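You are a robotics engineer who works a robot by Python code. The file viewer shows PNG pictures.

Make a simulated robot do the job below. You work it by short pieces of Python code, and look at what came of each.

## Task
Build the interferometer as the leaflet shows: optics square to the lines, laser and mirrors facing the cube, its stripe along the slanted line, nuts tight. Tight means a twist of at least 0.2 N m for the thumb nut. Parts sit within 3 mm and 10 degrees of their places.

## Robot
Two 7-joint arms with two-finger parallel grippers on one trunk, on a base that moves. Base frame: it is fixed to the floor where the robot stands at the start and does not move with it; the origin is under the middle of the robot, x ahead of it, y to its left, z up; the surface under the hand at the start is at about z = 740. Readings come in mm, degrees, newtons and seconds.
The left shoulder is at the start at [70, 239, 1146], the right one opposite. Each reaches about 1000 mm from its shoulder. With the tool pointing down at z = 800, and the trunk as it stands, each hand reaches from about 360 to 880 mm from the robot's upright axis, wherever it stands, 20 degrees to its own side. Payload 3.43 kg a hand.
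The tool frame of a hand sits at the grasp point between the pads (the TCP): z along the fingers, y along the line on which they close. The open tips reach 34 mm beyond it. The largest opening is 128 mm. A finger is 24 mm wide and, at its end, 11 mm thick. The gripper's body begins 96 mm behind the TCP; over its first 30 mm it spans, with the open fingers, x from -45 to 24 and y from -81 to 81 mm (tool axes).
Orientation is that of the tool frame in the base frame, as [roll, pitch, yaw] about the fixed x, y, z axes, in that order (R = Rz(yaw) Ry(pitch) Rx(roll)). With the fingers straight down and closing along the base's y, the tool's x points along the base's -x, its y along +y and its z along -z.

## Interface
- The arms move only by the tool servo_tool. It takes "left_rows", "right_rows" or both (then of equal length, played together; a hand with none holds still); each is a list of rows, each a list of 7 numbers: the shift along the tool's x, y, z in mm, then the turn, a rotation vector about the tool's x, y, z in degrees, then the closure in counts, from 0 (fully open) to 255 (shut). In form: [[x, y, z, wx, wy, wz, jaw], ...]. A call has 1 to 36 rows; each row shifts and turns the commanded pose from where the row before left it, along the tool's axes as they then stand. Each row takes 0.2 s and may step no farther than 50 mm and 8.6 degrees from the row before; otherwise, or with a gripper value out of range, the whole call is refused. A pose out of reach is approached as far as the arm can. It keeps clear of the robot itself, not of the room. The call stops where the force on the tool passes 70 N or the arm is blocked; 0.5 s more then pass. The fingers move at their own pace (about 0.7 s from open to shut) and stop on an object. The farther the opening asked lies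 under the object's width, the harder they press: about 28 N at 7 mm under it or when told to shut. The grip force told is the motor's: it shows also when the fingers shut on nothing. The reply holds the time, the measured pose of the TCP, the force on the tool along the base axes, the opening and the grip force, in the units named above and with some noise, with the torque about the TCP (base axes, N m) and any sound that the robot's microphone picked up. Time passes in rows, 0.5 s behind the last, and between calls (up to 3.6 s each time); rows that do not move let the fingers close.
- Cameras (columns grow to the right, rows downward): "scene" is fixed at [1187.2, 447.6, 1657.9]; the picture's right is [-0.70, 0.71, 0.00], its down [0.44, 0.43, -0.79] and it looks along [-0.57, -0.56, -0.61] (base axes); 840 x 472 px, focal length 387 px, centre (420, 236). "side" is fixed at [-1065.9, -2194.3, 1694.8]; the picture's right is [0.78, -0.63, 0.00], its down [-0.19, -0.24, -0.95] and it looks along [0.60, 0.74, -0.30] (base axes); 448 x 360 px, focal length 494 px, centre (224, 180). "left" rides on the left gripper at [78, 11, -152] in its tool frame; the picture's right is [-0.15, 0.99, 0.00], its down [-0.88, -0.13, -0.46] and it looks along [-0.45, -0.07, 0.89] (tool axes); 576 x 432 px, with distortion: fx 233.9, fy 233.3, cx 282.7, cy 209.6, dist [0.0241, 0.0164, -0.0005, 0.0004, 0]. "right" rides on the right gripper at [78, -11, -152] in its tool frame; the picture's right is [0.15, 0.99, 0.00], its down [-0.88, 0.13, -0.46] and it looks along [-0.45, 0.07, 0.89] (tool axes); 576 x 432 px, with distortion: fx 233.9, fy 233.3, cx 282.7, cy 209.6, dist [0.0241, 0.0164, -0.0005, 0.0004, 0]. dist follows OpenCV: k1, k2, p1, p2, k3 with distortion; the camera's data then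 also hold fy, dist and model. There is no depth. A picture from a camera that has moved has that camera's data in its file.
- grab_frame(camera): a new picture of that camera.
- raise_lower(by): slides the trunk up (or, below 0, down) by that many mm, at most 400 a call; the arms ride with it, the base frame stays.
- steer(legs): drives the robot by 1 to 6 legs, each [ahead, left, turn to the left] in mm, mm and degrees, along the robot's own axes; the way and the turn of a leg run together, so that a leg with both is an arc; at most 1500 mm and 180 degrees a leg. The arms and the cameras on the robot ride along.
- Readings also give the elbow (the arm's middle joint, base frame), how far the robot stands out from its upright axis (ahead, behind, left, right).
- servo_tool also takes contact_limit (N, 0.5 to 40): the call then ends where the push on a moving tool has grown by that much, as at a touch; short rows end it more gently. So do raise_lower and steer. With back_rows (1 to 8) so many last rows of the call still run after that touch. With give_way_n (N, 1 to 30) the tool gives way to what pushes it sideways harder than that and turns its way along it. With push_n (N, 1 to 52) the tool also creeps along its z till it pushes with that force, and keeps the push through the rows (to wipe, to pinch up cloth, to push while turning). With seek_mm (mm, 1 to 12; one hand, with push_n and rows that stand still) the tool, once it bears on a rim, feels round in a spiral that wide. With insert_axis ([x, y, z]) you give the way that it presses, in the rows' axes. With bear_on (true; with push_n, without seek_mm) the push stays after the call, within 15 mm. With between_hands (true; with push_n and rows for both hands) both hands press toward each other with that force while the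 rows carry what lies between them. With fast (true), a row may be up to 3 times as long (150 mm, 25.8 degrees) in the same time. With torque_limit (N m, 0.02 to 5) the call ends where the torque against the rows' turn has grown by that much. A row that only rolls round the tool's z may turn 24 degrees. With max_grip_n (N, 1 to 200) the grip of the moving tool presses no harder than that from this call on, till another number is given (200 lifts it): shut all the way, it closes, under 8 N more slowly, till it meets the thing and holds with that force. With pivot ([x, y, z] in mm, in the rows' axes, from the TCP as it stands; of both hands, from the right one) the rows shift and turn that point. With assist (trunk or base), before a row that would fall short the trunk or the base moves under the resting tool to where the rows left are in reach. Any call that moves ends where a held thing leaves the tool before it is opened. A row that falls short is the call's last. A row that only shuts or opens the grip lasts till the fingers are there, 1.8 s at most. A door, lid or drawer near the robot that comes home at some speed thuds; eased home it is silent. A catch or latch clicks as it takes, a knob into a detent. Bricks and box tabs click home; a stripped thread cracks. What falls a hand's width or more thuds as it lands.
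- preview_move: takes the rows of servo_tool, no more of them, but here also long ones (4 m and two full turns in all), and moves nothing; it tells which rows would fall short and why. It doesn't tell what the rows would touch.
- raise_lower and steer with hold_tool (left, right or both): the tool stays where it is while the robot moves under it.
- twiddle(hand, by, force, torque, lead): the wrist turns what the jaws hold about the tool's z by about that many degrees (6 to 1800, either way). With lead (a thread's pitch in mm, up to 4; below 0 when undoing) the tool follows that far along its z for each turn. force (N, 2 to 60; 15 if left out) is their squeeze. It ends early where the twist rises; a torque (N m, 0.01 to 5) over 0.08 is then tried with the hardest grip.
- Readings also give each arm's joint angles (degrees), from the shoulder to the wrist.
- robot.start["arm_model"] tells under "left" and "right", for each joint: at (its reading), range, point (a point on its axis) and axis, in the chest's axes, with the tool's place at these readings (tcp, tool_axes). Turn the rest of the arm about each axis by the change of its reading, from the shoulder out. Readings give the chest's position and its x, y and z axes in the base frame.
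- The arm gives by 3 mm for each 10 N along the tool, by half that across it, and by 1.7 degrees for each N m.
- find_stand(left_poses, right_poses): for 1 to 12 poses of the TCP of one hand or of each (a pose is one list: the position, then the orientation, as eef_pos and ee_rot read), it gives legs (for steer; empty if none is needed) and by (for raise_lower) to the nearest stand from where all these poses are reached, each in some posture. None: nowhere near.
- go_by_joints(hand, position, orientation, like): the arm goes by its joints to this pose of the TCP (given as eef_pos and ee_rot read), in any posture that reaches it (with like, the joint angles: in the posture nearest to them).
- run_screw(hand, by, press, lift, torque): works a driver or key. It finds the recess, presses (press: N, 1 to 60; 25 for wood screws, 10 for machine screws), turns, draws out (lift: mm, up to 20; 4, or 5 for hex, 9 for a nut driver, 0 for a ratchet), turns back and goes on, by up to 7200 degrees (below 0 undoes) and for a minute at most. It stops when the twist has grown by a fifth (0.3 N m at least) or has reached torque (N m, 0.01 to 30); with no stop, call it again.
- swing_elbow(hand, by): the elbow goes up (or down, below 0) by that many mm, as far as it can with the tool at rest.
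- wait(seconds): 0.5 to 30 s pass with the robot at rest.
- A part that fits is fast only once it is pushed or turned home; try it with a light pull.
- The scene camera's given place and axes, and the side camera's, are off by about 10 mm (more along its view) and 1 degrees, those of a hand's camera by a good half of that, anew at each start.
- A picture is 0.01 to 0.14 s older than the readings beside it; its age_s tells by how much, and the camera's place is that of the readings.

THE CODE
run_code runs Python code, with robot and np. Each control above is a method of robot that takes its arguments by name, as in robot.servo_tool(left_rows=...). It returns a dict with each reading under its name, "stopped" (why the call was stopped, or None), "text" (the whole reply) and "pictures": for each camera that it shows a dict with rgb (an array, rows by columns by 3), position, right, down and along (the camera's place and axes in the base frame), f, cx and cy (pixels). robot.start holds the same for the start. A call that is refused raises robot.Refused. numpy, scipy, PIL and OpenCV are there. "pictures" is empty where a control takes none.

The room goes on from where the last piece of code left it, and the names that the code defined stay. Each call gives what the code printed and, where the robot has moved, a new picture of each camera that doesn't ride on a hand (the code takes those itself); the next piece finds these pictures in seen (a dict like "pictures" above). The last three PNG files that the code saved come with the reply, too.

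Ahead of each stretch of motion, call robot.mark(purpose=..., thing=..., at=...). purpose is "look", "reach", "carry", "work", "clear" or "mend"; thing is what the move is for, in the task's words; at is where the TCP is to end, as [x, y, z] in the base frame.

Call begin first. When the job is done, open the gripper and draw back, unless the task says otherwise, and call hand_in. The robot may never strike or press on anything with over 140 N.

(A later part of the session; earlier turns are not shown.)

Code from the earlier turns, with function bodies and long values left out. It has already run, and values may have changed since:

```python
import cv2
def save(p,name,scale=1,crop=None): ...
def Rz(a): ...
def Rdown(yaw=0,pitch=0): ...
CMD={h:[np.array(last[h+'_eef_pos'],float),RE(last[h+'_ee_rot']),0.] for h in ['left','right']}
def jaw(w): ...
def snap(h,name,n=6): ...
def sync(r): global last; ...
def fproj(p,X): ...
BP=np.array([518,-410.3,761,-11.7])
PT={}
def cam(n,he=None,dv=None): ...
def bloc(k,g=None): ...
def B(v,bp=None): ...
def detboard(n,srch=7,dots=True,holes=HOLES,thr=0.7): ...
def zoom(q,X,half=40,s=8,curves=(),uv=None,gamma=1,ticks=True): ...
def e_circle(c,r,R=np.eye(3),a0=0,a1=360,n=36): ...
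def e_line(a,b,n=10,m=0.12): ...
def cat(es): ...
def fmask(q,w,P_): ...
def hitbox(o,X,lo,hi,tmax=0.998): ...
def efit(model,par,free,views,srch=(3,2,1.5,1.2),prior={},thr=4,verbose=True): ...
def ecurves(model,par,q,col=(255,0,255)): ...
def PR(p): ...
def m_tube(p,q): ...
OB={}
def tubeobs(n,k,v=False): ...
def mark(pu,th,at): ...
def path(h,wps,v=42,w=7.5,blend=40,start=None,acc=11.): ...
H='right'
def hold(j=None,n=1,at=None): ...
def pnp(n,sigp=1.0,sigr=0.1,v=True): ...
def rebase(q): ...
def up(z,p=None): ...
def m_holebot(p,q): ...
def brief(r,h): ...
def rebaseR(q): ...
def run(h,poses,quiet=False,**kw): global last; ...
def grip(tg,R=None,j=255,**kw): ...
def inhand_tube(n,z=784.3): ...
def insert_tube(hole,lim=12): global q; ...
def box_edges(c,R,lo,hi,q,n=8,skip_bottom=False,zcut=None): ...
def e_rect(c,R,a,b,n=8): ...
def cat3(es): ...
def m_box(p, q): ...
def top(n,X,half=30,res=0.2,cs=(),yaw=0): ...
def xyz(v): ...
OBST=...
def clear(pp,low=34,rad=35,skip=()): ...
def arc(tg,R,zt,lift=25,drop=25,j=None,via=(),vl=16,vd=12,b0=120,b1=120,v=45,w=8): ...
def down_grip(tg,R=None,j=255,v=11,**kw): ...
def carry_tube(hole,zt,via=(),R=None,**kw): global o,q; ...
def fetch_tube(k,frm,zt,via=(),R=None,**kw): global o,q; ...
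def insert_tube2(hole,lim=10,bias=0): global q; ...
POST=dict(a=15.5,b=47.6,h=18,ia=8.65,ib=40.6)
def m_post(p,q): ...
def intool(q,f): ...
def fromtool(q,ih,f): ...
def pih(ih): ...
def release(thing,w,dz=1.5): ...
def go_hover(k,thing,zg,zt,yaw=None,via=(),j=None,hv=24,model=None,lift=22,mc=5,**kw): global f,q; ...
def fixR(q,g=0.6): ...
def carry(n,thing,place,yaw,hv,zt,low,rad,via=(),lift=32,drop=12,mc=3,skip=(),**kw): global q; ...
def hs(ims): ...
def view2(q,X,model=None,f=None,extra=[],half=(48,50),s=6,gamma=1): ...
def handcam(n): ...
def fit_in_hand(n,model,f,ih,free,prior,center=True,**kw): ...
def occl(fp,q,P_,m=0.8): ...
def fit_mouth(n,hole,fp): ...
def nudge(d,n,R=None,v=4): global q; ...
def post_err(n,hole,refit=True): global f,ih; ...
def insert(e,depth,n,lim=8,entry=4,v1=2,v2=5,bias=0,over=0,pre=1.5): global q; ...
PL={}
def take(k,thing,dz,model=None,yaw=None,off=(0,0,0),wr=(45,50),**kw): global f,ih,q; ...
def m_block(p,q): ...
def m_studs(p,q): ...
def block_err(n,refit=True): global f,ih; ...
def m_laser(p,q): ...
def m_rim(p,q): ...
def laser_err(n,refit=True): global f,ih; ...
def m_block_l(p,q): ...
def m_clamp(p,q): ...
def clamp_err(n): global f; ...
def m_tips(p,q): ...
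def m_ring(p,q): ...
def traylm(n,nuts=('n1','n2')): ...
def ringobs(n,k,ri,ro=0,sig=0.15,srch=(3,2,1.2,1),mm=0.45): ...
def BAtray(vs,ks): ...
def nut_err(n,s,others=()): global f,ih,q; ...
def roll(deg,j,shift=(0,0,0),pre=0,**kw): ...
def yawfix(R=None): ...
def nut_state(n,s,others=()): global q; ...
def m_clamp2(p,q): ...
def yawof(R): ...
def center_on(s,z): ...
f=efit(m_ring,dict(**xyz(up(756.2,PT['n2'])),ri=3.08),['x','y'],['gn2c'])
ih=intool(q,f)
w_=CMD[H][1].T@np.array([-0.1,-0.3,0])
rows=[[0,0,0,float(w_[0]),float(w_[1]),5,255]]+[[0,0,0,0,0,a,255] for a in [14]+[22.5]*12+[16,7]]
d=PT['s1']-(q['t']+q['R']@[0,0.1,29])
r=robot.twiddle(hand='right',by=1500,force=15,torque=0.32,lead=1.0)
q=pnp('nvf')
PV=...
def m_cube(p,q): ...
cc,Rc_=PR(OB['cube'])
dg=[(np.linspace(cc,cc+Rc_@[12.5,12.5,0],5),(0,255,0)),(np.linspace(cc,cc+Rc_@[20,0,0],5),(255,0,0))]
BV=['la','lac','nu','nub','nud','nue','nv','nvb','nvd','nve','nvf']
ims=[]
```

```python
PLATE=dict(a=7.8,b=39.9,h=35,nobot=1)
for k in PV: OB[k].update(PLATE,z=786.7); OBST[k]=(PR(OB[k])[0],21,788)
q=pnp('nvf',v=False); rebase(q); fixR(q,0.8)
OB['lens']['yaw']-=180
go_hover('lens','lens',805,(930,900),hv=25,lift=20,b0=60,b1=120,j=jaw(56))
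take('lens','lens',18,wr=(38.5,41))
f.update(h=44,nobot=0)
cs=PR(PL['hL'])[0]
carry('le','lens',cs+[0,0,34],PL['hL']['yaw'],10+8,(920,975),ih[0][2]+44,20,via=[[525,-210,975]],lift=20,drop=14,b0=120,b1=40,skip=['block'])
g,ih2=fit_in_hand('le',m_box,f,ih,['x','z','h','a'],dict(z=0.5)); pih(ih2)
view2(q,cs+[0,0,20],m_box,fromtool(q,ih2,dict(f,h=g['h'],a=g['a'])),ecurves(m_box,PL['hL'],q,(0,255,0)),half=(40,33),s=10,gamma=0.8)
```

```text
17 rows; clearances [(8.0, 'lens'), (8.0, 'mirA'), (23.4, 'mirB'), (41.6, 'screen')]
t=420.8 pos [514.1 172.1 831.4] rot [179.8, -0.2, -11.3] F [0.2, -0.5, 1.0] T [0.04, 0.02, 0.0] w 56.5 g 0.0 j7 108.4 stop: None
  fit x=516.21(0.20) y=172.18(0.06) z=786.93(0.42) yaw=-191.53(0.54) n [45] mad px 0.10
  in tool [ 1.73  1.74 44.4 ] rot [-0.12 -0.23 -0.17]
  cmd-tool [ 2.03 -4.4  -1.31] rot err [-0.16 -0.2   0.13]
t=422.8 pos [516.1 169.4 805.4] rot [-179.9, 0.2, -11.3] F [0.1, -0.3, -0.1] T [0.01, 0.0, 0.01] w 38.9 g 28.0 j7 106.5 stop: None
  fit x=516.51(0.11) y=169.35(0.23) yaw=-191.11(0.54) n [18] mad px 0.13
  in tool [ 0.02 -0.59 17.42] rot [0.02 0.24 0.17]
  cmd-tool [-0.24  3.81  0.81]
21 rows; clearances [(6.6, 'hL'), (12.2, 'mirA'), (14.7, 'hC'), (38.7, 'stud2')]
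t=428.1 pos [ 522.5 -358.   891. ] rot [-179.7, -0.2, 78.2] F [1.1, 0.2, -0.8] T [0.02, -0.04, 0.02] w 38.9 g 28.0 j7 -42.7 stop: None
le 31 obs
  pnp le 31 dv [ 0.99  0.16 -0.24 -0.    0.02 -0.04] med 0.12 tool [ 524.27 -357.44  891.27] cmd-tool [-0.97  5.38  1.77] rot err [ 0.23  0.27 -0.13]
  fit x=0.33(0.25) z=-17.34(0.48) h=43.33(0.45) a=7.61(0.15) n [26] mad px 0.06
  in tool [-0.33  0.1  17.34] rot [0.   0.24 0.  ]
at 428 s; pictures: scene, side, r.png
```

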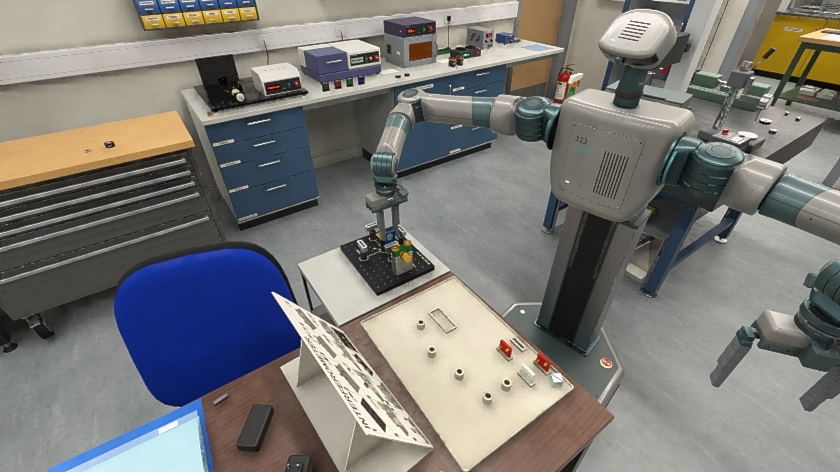

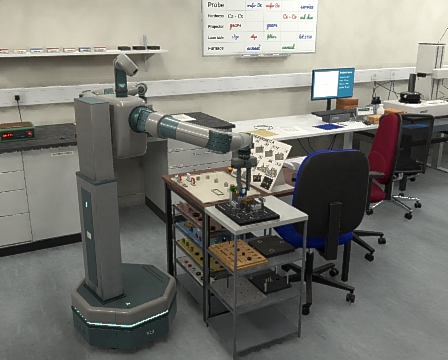

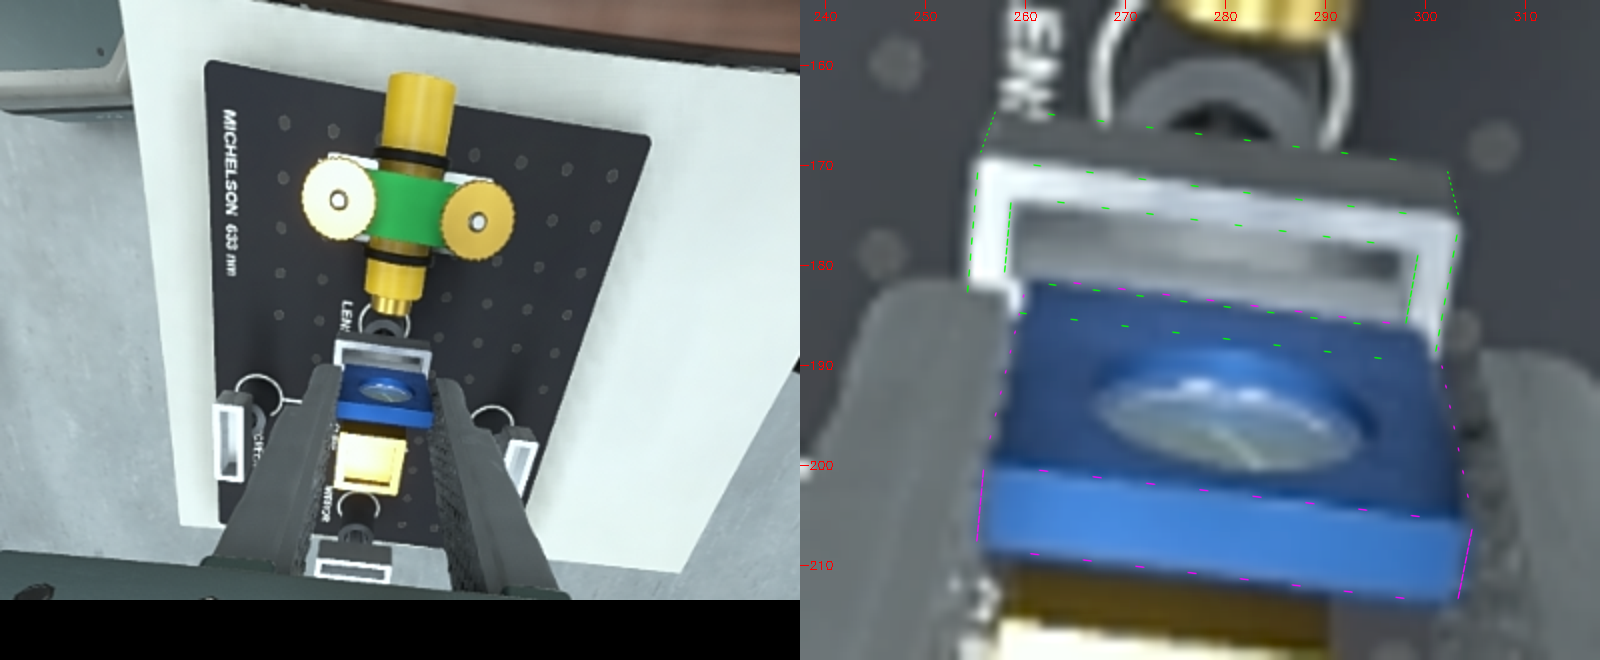

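```python
def slot_fit(n,hole,fp,free=('x','y','yaw')):
    def m(p,q):
        P_,T,ok=m_box(p,q); fp2={k:v for k,v in fp.items() if k!='L'}; return P_,T,ok&~occl(fp2,q,P_,1.0)
    g=efit(m,dict(PL[hole],z=BP[2]+(69.2 if hole=='hC' else 64.9)),list(free),[n],srch=(1.5,1.2,1),prior=dict(x=0.5,y=0.5,yaw=0.5),verbose=False)
    print('  slot',Rz(-BP[3])@(PR(g)[0]-B(bloc(hole))),round(g['yaw']-BP[3],2)); return g
def plate_err(n,hole,refit=True,slot=True,free=('x','a')):
    global f,ih
    q=cam(n)
    if refit: g,ih=fit_in_hand(n,m_box,dict(f,nobot=1),ih,list(free),dict(a=0.2),srch=(2,1.5,1.2),verbose=False); print('  in tool',ih[0])
    f=fromtool(q,ih,f); c,R=PR(f); tip=c-R[:,2]*f['h']
    if slot:
        g=slot_fit(n,hole,f); PL[hole]={k:(0.6*g[k]+0.4*PL[hole][k] if k in('x','y','yaw') else g[k]) for k in g}
    m=PR(PL[hole])[0]; dy=(f['yaw']-PL[hole]['yaw']+45)%90-45
    print('  foot-slot',tip-m,'tilt',round(f['rx'],2),round(f['ry'],2),'yaw',round(dy,2)); return tip-m
e=plate_err('le','hL')
fixR(q,0.6); nudge(-e+[0,0,2.0]+[0,-0.6,0],'leb',R=Rdown(PL['hL']['yaw'])); e=plate_err('leb','hL')
save(zoom(q,cs+[0,0,15],(40,30),9,ecurves(m_box,f,q)+ecurves(m_box,PL['hL'],q,(0,255,0)),gamma=0.8),'r.png')
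```

```text
in tool [-0.39  0.1  17.42]
  slot [-0.19 -0.52 64.9 ] -89.61
  foot-slot [ 1.29 -5.52  6.11] tilt 0.46 0.23 yaw -0.06
leb 31 obs
  pnp leb 31 dv [ 0.57 -0.11  0.08 -0.04  0.01 -0.04] med 0.11 tool [ 522.82 -352.17  888.6 ] cmd-tool [ 0.16 -0.35 -1.45] rot err [-0.21 -0.12 -0.1 ]
  F [0.1, 0.0, -0.2]
  in tool [-0.37  0.1  17.42]
  slot [-0.38 -0.54 64.9 ] -89.53
  foot-slot [ 0.37 -0.72  3.45] tilt 0.03 -0.16 yaw -0.13
at 429 s; pictures: scene, side, r.png
```

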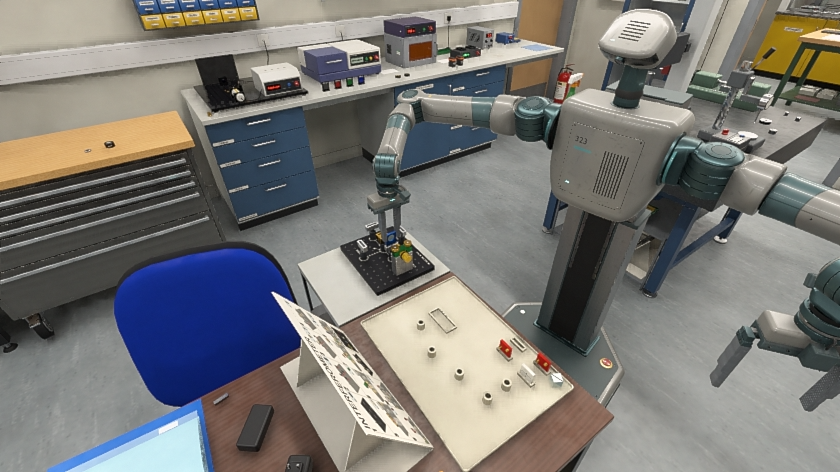

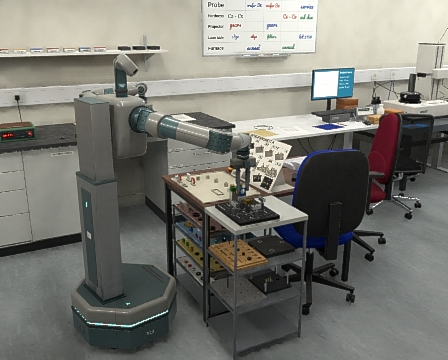

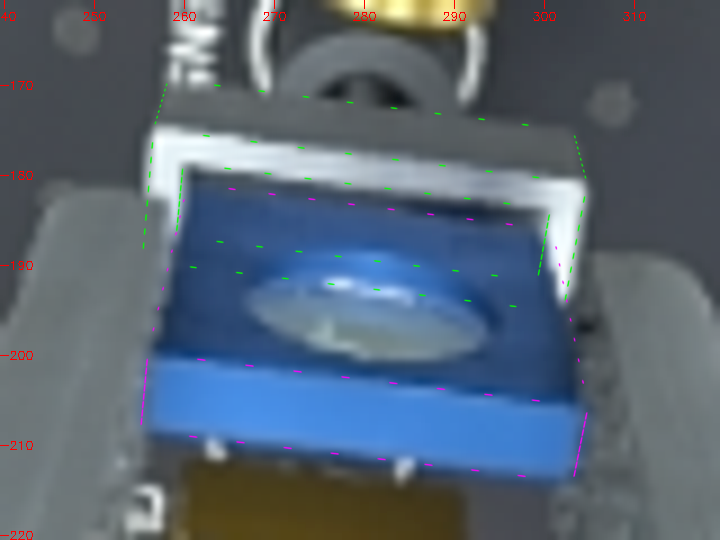

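```python
d,r=insert(e,14,'lec',lim=5,v1=1.2,v2=2.5,entry=2.5)
e=plate_err('lec','hL',slot=False)
save(zoom(q,cs+[0,0,15],(40,30),9,gamma=0.8),'r.png')
```

```text
t=430.8 pos [ 522.5 -350.4  885.8] rot [180.0, 0.1, 78.2] F [0.7, -0.2, 0.6] T [0.02, -0.01, 0.02] w 38.7 g 27.8 j7 -41.0 stop: stopped in row 7 (right hand): the force on the tool changed by as much as was asked; the comma
lec 30 obs
  pnp lec 30 dv [ 2.1  -0.37 -0.51  0.   -0.02 -0.01] med 0.10 tool [ 523.32 -350.36  884.68] cmd-tool [-0.82 -0.04  1.12] rot err [-0.14 -0.14 -0.08]
  now at [ 0.86  1.09 -0.48]
  in tool [-0.4   0.1  17.42]
  foot-slot [ 0.88  1.14 -0.48] tilt 0.09 -0.18 yaw -0.11
at 431 s; pictures: scene, side, r.png
```

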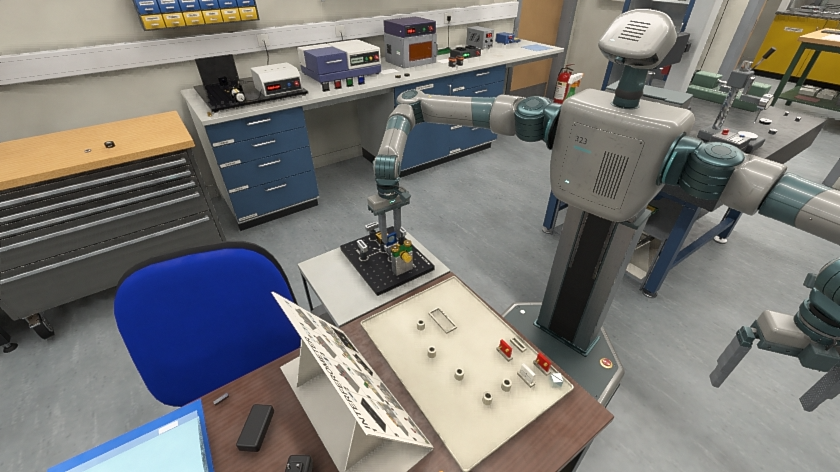

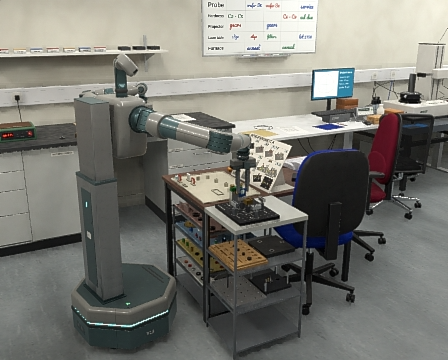

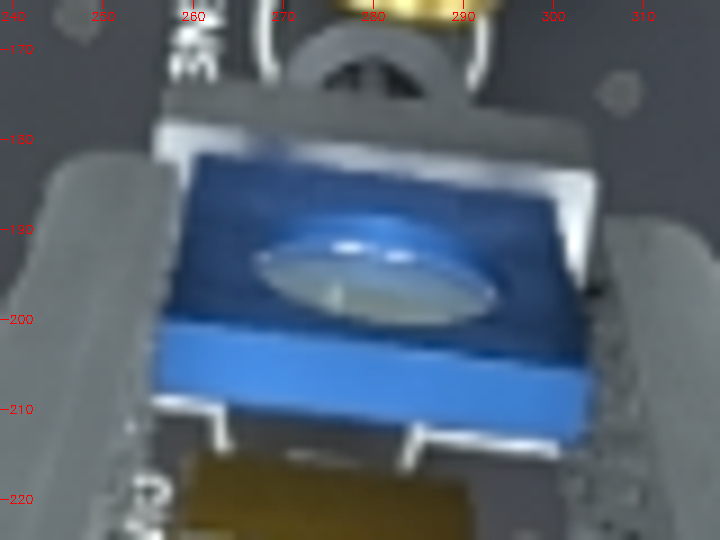

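```python
g=slot_fit('lec','hL',f)
d,r=insert(e*[0.9,0.9,1],14,'led',lim=5,v1=1.2,v2=2.5,entry=2.5)
e=plate_err('led','hL',slot=False); g=slot_fit('led','hL',f)
save(zoom(q,cs+[0,0,15],(40,30),9,gamma=0.8),'r.png')
```

```text
slot [-0.31 -0.33 64.9 ] -89.82
t=433.3 pos [ 521.9 -351.4  872.6] rot [179.6, 0.0, 78.1] F [1.0, -0.4, 1.1] T [-0.02, -0.08, 0.01] w 38.7 g 27.6 j7 -41.0 stop: None
led 30 obs
  pnp led 30 dv [-0.58 -0.01 -0.58  0.09  0.03 -0.01] med 0.10 tool [ 521.83 -351.76  870.83] cmd-tool [0.7  0.38 0.32] rot err [-0.22 -0.3  -0.06]
  now at [ -0.7   -0.38 -14.32]
  in tool [-0.31  0.1  17.42]
  foot-slot [ -0.42  -0.27 -14.32] tilt 0.01 -0.35 yaw -0.08
  slot [-0.81 -0.29 64.9 ] -90.08
at 433 s; pictures: scene, side, r.png
```

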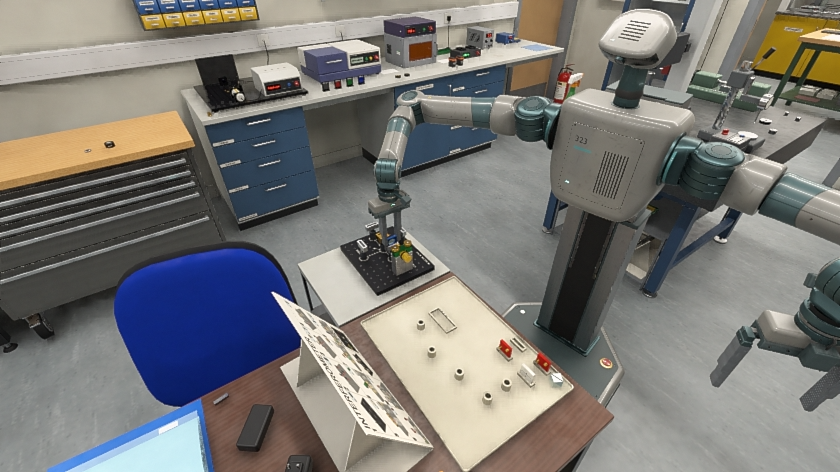

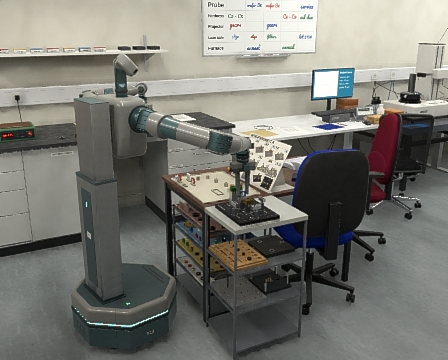

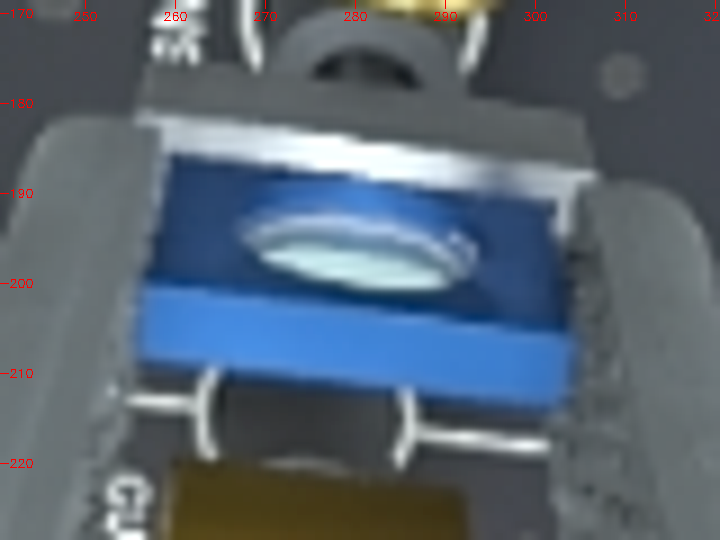

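```python
def press(n,dz=2.5,lim=5):
    global q
    z0=q['t'][2]; rebase(q); r=run(H,path(H,[(q['t']-[0,0,dz],None,None,1.5)]),contact_limit=lim)
    snap(H,n); detboard(n,4,holes=[]); q=pnp(n,v=False); print('  sank',round(z0-q['t'][2],2)); return z0-q['t'][2],r
sk,r=press('lee')
assert sk<1.6
release('lens',56,1.0)
SKIP=['block','stud1','stud2','hL','hC','hM1']
OB['cube'].update(a=24.8,b=24.8,h=25,z=768)
go_hover('cube','cube',789,(935,900),yaw=OB['cube']['yaw']-180,hv=42,lift=22,b0=30,b1=120,j=jaw(40))
OBST['hL']=(B(bloc('hL')),25,855)
view2(q,PR(f)[0],m_box,f,half=(40,37),s=8)
```

```text
t=434.1 pos [ 522.4 -351.   872.2] rot [179.6, 0.3, 78.2] F [1.3, -0.4, 5.2] T [-0.06, -0.07, -0.01] w 38.7 g 28.0 j7 -40.9 stop: None
lee 30 obs
  sank 0.39
22 rows; clearances [(9.0, 'mirB'), (12.4, 'screen'), (28.1, 'hS'), (72.5, 'hM2')]
t=440.6 pos [548.5 305.  828.7] rot [179.8, -0.2, 47.9] F [0.0, 0.5, 0.6] T [0.0, 0.03, 0.0] w 39.8 g 0.0 j7 43.6 stop: None
  fit x=548.69(0.11) y=303.95(0.14) z=768.07(0.42) yaw=47.54(0.29) n [72] mad px 0.10
  in tool [-0.51  0.99 60.13] rot [ -0.15   0.26 179.36]
  cmd-tool [ 2.44 -0.36  2.8 ] rot err [-0.04 -0.19  0.39]
at 441 s; pictures: scene, side, r.png
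```

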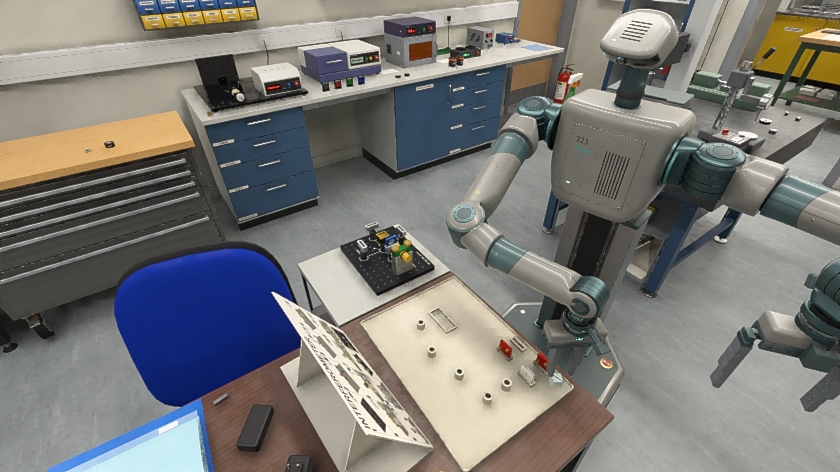

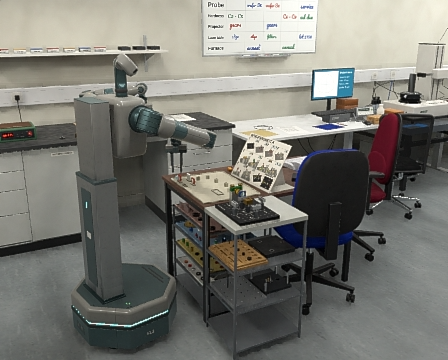

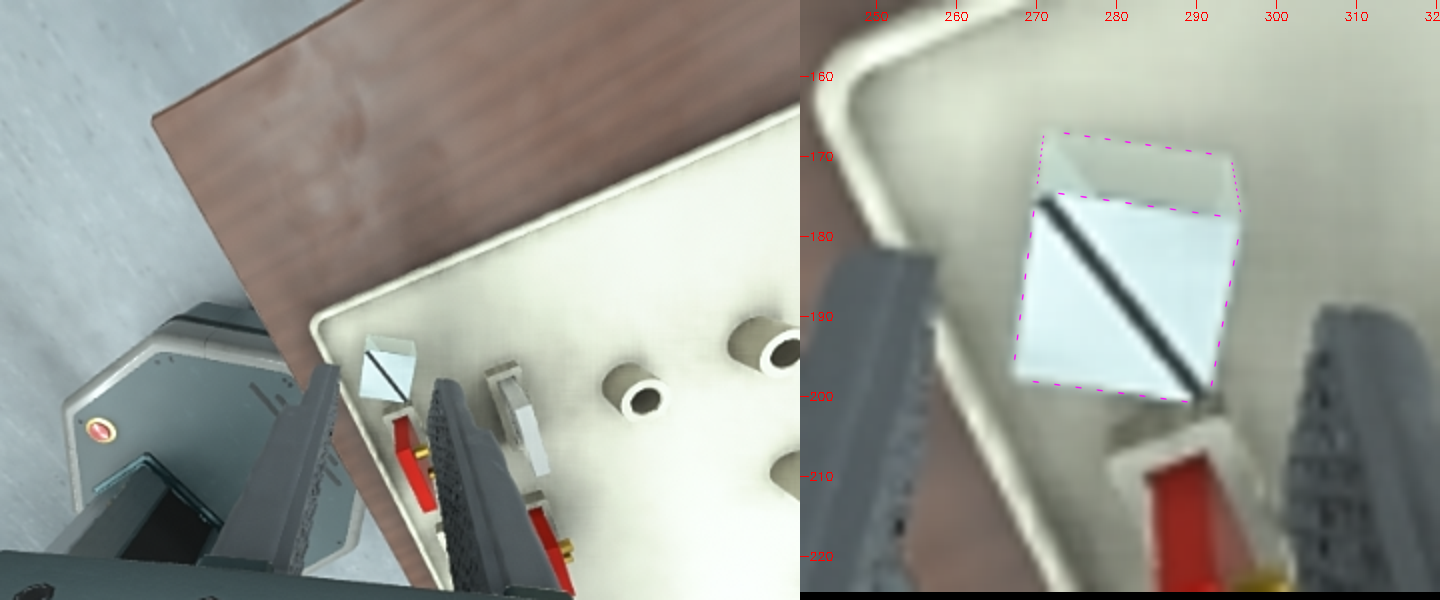

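```python
f['yaw']-=180
take('cube','cube',20,wr=(23.5,26))
CMD[H][0]=0.4*CMD[H][0]+0.6*q['t']
cs=PR(PL['hC'])[0]
carry('cu','cube',cs+[0,0,20],PL['hC']['yaw']-90,5+8,(915,955),ih[0][2]+25,24,via=[[520,-250,955]],lift=50,drop=12,b0=120,b1=50,skip=['block','mirB','screen'],vl=22)
e=plate_err('cu','hC')
fixR(q,0.6); nudge(-e+[0,0,1.5]+[-0.2,-0.6,0],'cub',R=Rdown(PL['hC']['yaw']-90)); e=plate_err('cub','hC')
view2(q,cs+[0,0,10],m_box,f,ecurves(m_box,PL['hC'],q,(0,255,0)),half=(40,33),s=9,gamma=1)
```

```text
t=442.7 pos [547.6 302.6 788.8] rot [179.7, 0.0, 47.7] F [-0.2, -0.6, -0.5] T [-0.01, 0.01, 0.01] w 23.9 g 28.2 j7 42.7 stop: None
  fit x=549.34(0.14) y=304.45(0.13) yaw=-132.53(0.75) n [33] mad px 0.18
  in tool [ 2.32 -0.04 20.17] rot [-0.22  0.02 -0.25]
  cmd-tool [ 0.93  1.59 -0.1 ]
25 rows; clearances [(7.1, 'hC'), (12.5, 'hL'), (29.8, 'hS'), (33.0, 'hM2')]
t=448.8 pos [ 511.2 -411.5  882.6] rot [-179.8, 0.1, 78.0] F [-0.4, 0.7, -0.1] T [-0.02, 0.0, -0.01] w 23.9 g 28.4 j7 -51.2 stop: None
cu 37 obs
  pnp cu 37 dv [ 1.76 -0.5  -0.21 -0.02 -0.04  0.06] med 0.12 tool [ 511.6  -413.02  881.99] cmd-tool [-0.78  0.95 -0.74] rot err [-0.08  0.15 -0.06]
  in tool [ 2.58  0.1  20.17]
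  slot [ 0.79  0.45 69.2 ] 0.1
  foot-slot [ 0.82 -0.72  8.77] tilt -0.06 0.15 yaw 0.02
cub 36 obs
  pnp cub 36 dv [-0.51  0.05  0.1  -0.01  0.06 -0.08] med 0.09 tool [ 511.05 -410.92  875.2 ] cmd-tool [-0.47 -1.99 -0.49] rot err [-0.07  0.2  -0.  ]
  F [0.6, 0.6, 0.3]
  in tool [ 2.56  0.1  20.17]
  slot [ 0.69  0.59 69.2 ] -0.0
  foot-slot [0.25 1.3  1.99] tilt -0.05 0.19 yaw 0.09
at 450 s; pictures: scene, side, r.png
```

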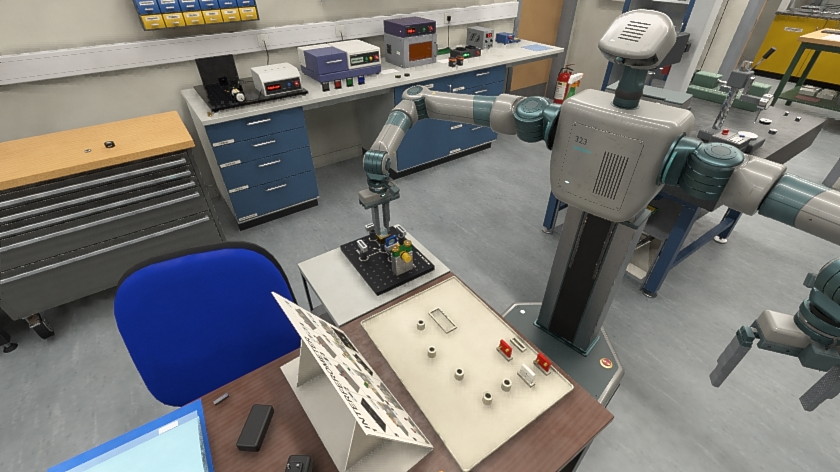

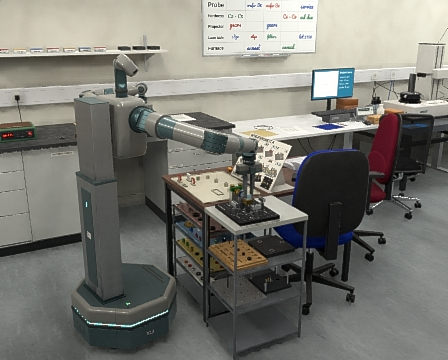

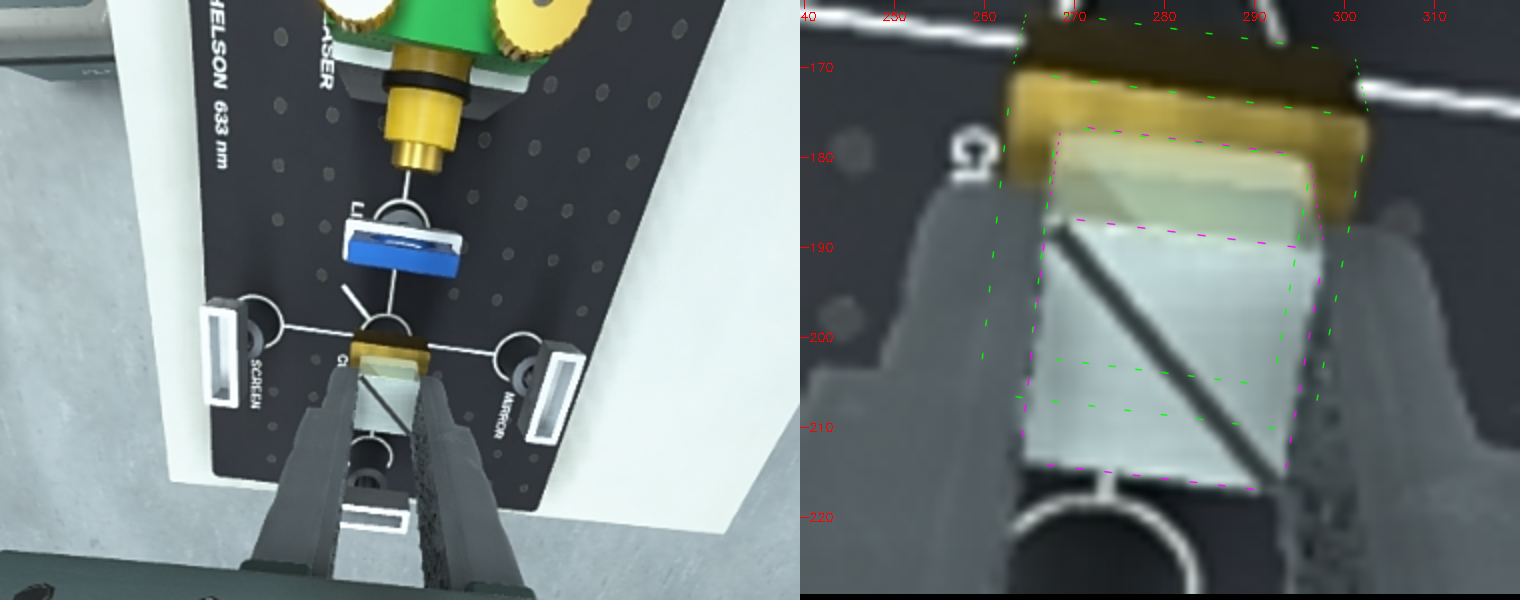

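```python
snap(H,'cub2'); detboard('cub2',4,holes=[]); q=pnp('cub2'); e=plate_err('cub2','hC')
d,r=insert(e*[0.8,0.8,1],7.5,'cuc',lim=5,v1=1.0,v2=1.5,entry=2.5,pre=1.2)
e=plate_err('cuc','hC',slot=False); g=slot_fit('cuc','hC',f)
save(zoom(q,cs+[0,0,10],(40,30),9),'r.png')
```

```text
cub2 36 obs
  pnp cub2 36 dv [-0.51  0.05  0.11 -0.01  0.07 -0.08] med 0.10 tool [ 511.06 -410.91  875.21] cmd-tool [-0.48 -1.99 -0.5 ] rot err [-0.07  0.2  -0.  ]
  in tool [ 2.57  0.1  20.17]
  slot [ 0.71  0.55 69.2 ] -0.12
  foot-slot [0.27 1.3  2.  ] tilt -0.05 0.2 yaw 0.19
t=452.6 pos [ 508.9 -412.5  869.8] rot [180.0, -0.1, 78.0] F [0.5, 0.3, 0.3] T [0.02, 0.0, 0.02] w 23.9 g 27.5 j7 -51.0 stop: stopped in row 10 (right hand): the force on the tool changed by as much as was asked; the comm
cuc 35 obs
  pnp cuc 35 dv [0.37 0.19 0.38 0.01 0.01 0.06] med 0.11 tool [ 509.79 -412.44  868.79] cmd-tool [-0.89 -0.06  1.01] rot err [ 0.07 -0.13 -0.  ]
  now at [-1.06 -0.48 -4.42]
  in tool [ 2.5   0.1  20.17]
  foot-slot [-0.75 -0.17 -4.41] tilt 0.09 -0.14 yaw 0.2
  slot [ 0.16  0.29 69.2 ] -0.23
at 453 s; pictures: scene, side, r.png
```

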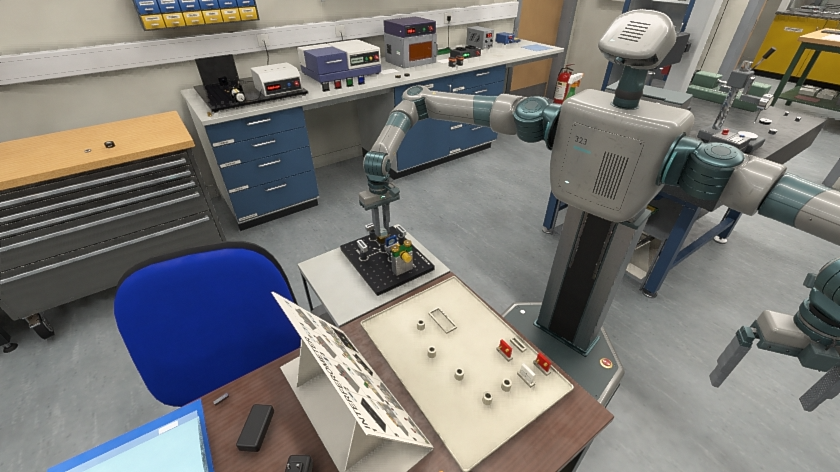

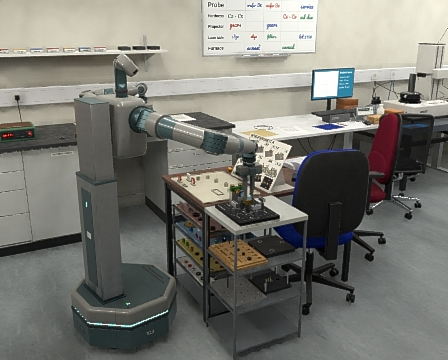

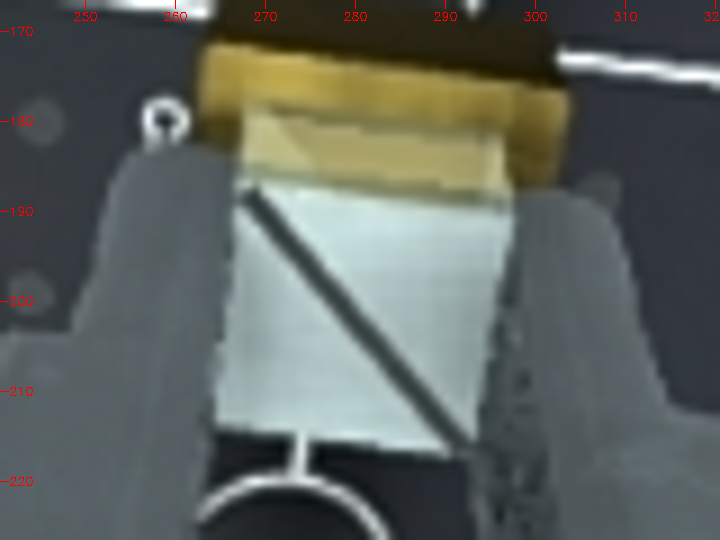

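```python
release('cube',42,0.5)
SKIP=['hL','hC','hM1','hM2','hS']
go_hover('mirA','mirror',805,(945,900),hv=26,lift=22,b0=45,b1=120,j=jaw(56),via=[[535,-200,945]])
OBST['hC']=(B(bloc('hC')),25,849)
take('mirA','mirror',18,wr=(38,41)); q0_=q
CMD[H][0]=0.4*CMD[H][0]+0.6*q['t']
f.update(h=44,nobot=0); ih[0][1]=0.1
cs=PR(PL['hM2'])[0]
carry('ma','mirror',cs+[0,0,30],PL['hM2']['yaw'],14+7,(920,950),ih[0][2]+44,20,via=[[535,-230,970]],lift=20,drop=14,b0=120,b1=55)
e=plate_err('ma','hM2')
fixR(q,0.6); nudge(-e+[0,0,1.5]+[-0.2,-0.9,0],'mab',R=Rdown(PL['hM2']['yaw'])); e=plate_err('mab','hM2')
view2(q,cs+[0,0,20],m_box,f,ecurves(m_box,PL['hM2'],q,(0,255,0)),half=(40,33),s=9,gamma=1)
```

```text
21 rows; clearances [(9.0, 'mirA'), (24.5, 'screen'), (37.1, 'stud1'), (37.5, 'stud2')]
t=458.4 pos [565.  160.9 831.3] rot [-179.9, 0.1, 168.3] F [0.4, 0.4, 0.2] T [-0.01, 0.02, 0.02] w 55.8 g 0.2 j7 -79.0 stop: None
  fit x=568.42(0.26) y=157.72(0.07) z=785.36(0.61) yaw=-11.30(0.50) n [46] mad px 0.08
  in tool [-1.39 -0.82 45.86] rot [0.14 0.18 0.29]
  cmd-tool [ 1.23 -0.08 -0.21] rot err [-0.18 -0.14  0.08]
t=460.1 pos [568.1 159.5 804.2] rot [180.0, -0.3, 168.7] F [-0.1, 0.1, -0.5] T [0.01, -0.02, -0.01] w 38.9 g 28.2 j7 -81.3 stop: None
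  fit x=567.40(0.11) y=157.46(0.21) yaw=-11.53(0.49) n [16] mad px 0.07
  in tool [ 1.67 -0.57 17.29] rot [ 0.07 -0.3  -0.4 ]
  cmd-tool [-0.82  0.42 -0.62]
23 rows; clearances [(5.7, 'hM2'), (30.2, 'stud1'), (30.7, 'stud2'), (36.8, 'hC')]
t=465.9 pos [ 492.6 -492.1  891. ] rot [-179.7, -0.1, 77.7] F [-0.2, 0.4, -0.3] T [0.0, -0.01, 0.03] w 38.9 g 28.1 j7 -64.3 stop: None
ma 27 obs
  pnp ma 27 dv [ 1.92 -0.18  0.6   0.02 -0.02 -0.07] med 0.07 tool [ 493.54 -492.21  889.95] cmd-tool [-0.25 -0.1   2.07] rot err [ 0.14  0.26 -0.04]
  in tool [ 1.44  0.1  17.29]
  slot [ 0.26 -0.39 64.9 ] -90.16
  foot-slot [ 0.05 -0.19  4.93] tilt -0.15 0.32 yaw 0.02
mab 27 obs
  pnp mab 27 dv [ 1.75 -0.46  0.6   0.02 -0.02 -0.02] med 0.08 tool [ 493.9  -492.48  886.69] cmd-tool [-0.61 -0.44 -0.16] rot err [-0.11  0.07  0.02]
  F [0.9, -0.8, 0.0]
  in tool [ 1.43  0.1  17.29]
  slot [ 0.24 -0.39 64.9 ] -90.13
  foot-slot [ 0.69 -0.76  1.66] tilt -0.4 0.13 yaw 0.02
at 467 s; pictures: scene, side, r.png
```

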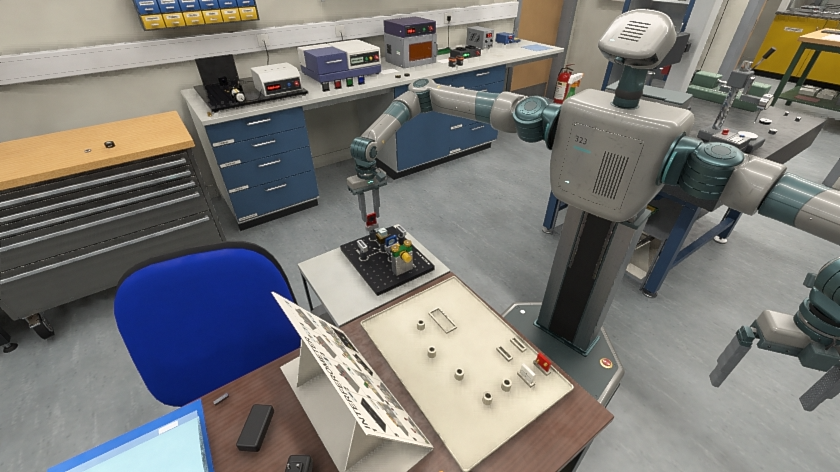

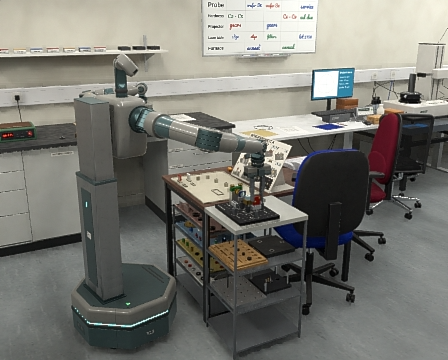

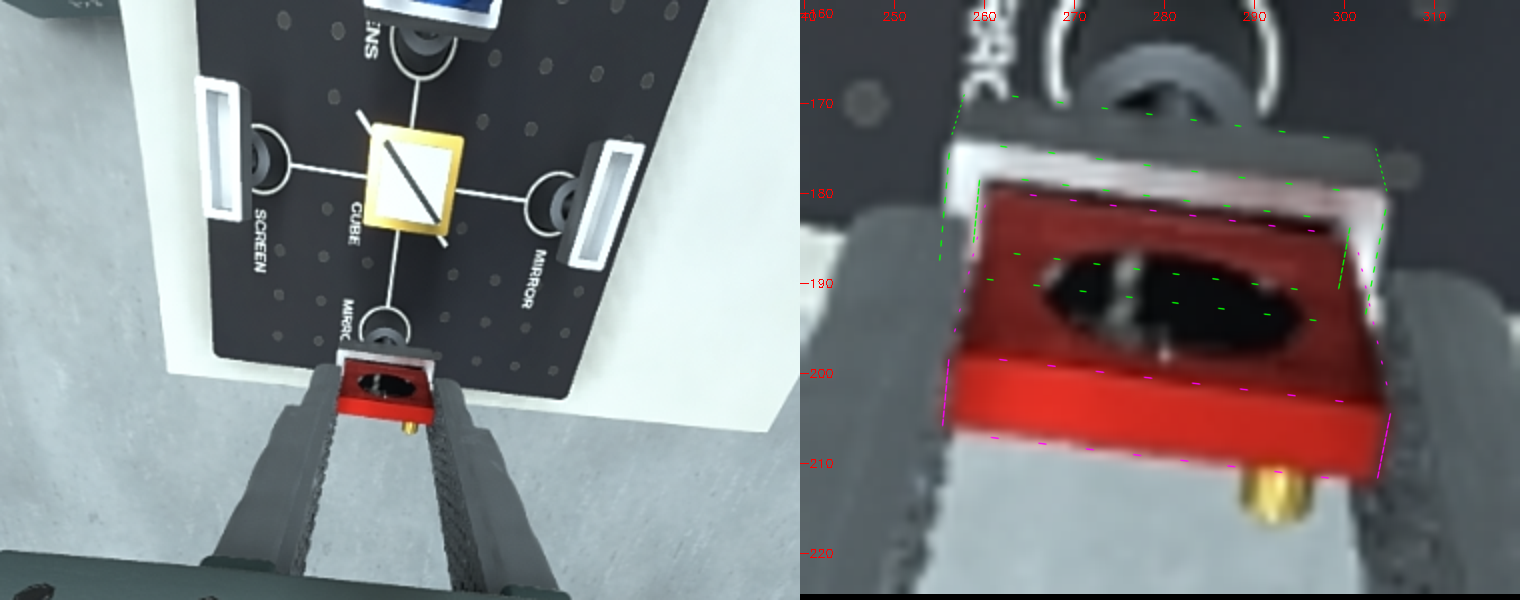

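```python
d,r=insert(e*[0.7,0.7,1],16.5,'mac',lim=5,v1=1.2,v2=2.5,entry=2.5,pre=1.2)
e=plate_err('mac','hM2',slot=False); g=slot_fit('mac','hM2',f)
```

```text
t=469.2 pos [ 492.1 -493.2  871.6] rot [180.0, 0.1, 77.6] F [0.0, -0.9, 4.4] T [0.05, 0.05, 0.03] w 38.9 g 28.1 j7 -64.0 stop: None
mac 26 obs
  pnp mac 26 dv [ 1.05 -0.1   0.    0.04 -0.04  0.  ] med 0.10 tool [ 492.98 -492.33  870.76] cmd-tool [ 0.44  0.38 -2.23] rot err [-0.22  0.05 -0.03]
  now at [ -0.44  -0.38 -14.27]
  in tool [ 1.48  0.1  17.29]
  foot-slot [ -0.21  -0.67 -14.27] tilt -0.51 0.12 yaw -0.03
  slot [ 0.37 -0.63 64.9 ] -90.5
at 469 s; pictures: scene, side
```

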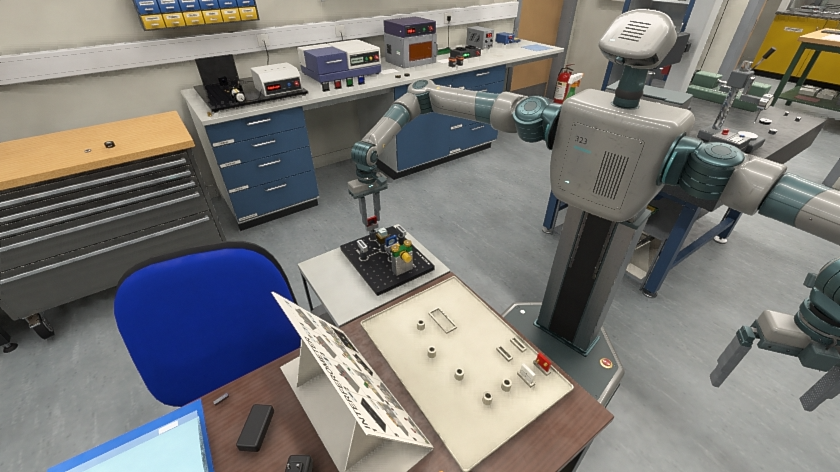

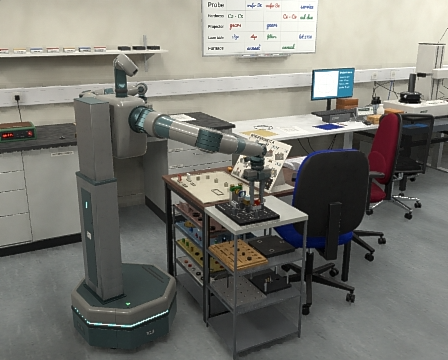

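```python
release('mirror',56,1.5)
SKIP=['hM2']
go_hover('mirB','mirror',805,(940,900),hv=26,lift=22,b0=45,b1=120,j=jaw(56),via=[[510,-200,945]])
OBST['hM2']=(B(bloc('hM2')),25,855)
take('mirB','mirror',18,wr=(38,41))
CMD[H][0]=0.4*CMD[H][0]+0.6*q['t']
f.update(h=44,nobot=0); ih[0][1]=0.1
cs=PR(PL['hM1'])[0]
carry('mb','mirror',cs+[0,0,30],PL['hM1']['yaw'],14+7.5,(920,960),ih[0][2]+44,20,via=[[578,-230,968]],lift=20,drop=14,b0=120,b1=60)
e=plate_err('mb','hM1')
if np.abs(e[:2]).max()>1.0:
    fixR(q,0.5); nudge(-e*0.9+[0,0,1.0]+[-0.2,-0.7,0],'mbb',R=Rdown(PL['hM1']['yaw'])); e=plate_err('mbb','hM1')
view2(q,cs+[0,0,20],m_box,f,ecurves(m_box,PL['hM1'],q,(0,255,0)),half=(40,33),s=9,gamma=1)
def face(n,g,side):
    c,R=PR(g); qq=cam(n); u=np.arange(-22,22,0.15); v=np.arange(2,-42,-0.15); U,V=np.meshgrid(u,v)
    W=c+np.stack([0*U+side*4,side*U,V],-1).reshape(-1,3)@R.T; uv=fproj(qq,W).reshape(U.shape+(2,)).astype(np.float32)
    return cv2.remap(qq['rgb'],uv[...,0],uv[...,1],cv2.INTER_CUBIC)
save(hs([face(n,OB['screen'],s) for n,s in [('gmirB',-1),('gmirBc',-1),('gmirAc',-1),('gn2c',1),('S0',1)]]),'l.png')
```

```text
24 rows; clearances [(9.0, 'mirB'), (9.0, 'screen'), (14.0, 'hC'), (36.4, 'stud1')]
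t=476.2 pos [534.4 257.3 831.4] rot [-179.7, 0.0, 168.2] F [-0.3, -0.4, -0.1] T [0.02, -0.04, 0.0] w 55.7 g 0.0 j7 -72.7 stop: None
  fit x=535.46(0.20) y=256.20(0.07) z=786.45(0.43) yaw=-12.42(0.56) n [47] mad px 0.09
  in tool [-0.56 -1.48 44.92] rot [ 0.2   0.22 -0.68]
  cmd-tool [ 0.14 -1.95 -0.37] rot err [-0.24 -0.18  0.18]
t=478.7 pos [534.7 253.5 804.6] rot [180.0, -0.3, 167.5] F [-1.7, 0.1, -0.7] T [0.0, 0.02, -0.01] w 38.9 g 28.1 j7 -73.4 stop: None
  fit x=535.80(4.17) y=256.09(19.56) yaw=-11.56(0.59) n [14] mad px 0.13
  in tool [ 0.07  2.   17.92] rot [ 0.01 -0.28  0.85]
  cmd-tool [-0.06  2.49 -0.17]
24 rows; clearances [(6.3, 'hM1'), (17.6, 'screen'), (30.5, 'stud2'), (37.3, 'hC')]
t=484.7 pos [ 589.3 -427.3  890.8] rot [179.9, -0.2, 168.1] F [0.0, 0.0, -0.7] T [-0.02, -0.01, -0.05] w 38.9 g 28.1 j7 -147.4 stop: None
mb 43 obs
  pnp mb 43 dv [ 0.83 -0.28 -0.02 -0.03  0.03 -0.07] med 0.09 tool [ 590.97 -426.97  890.38] cmd-tool [0.28 0.53 2.83] rot err [0.16 0.09 0.07]
  in tool [-0.07  0.1  17.92]
  slot [ 0.27  0.8  64.9 ] -0.13
  foot-slot [ 0.04 -0.26  4.72] tilt 0.1 -0.18 yaw 0.2
at 485 s; pictures: scene, side, r.png, l.png
```

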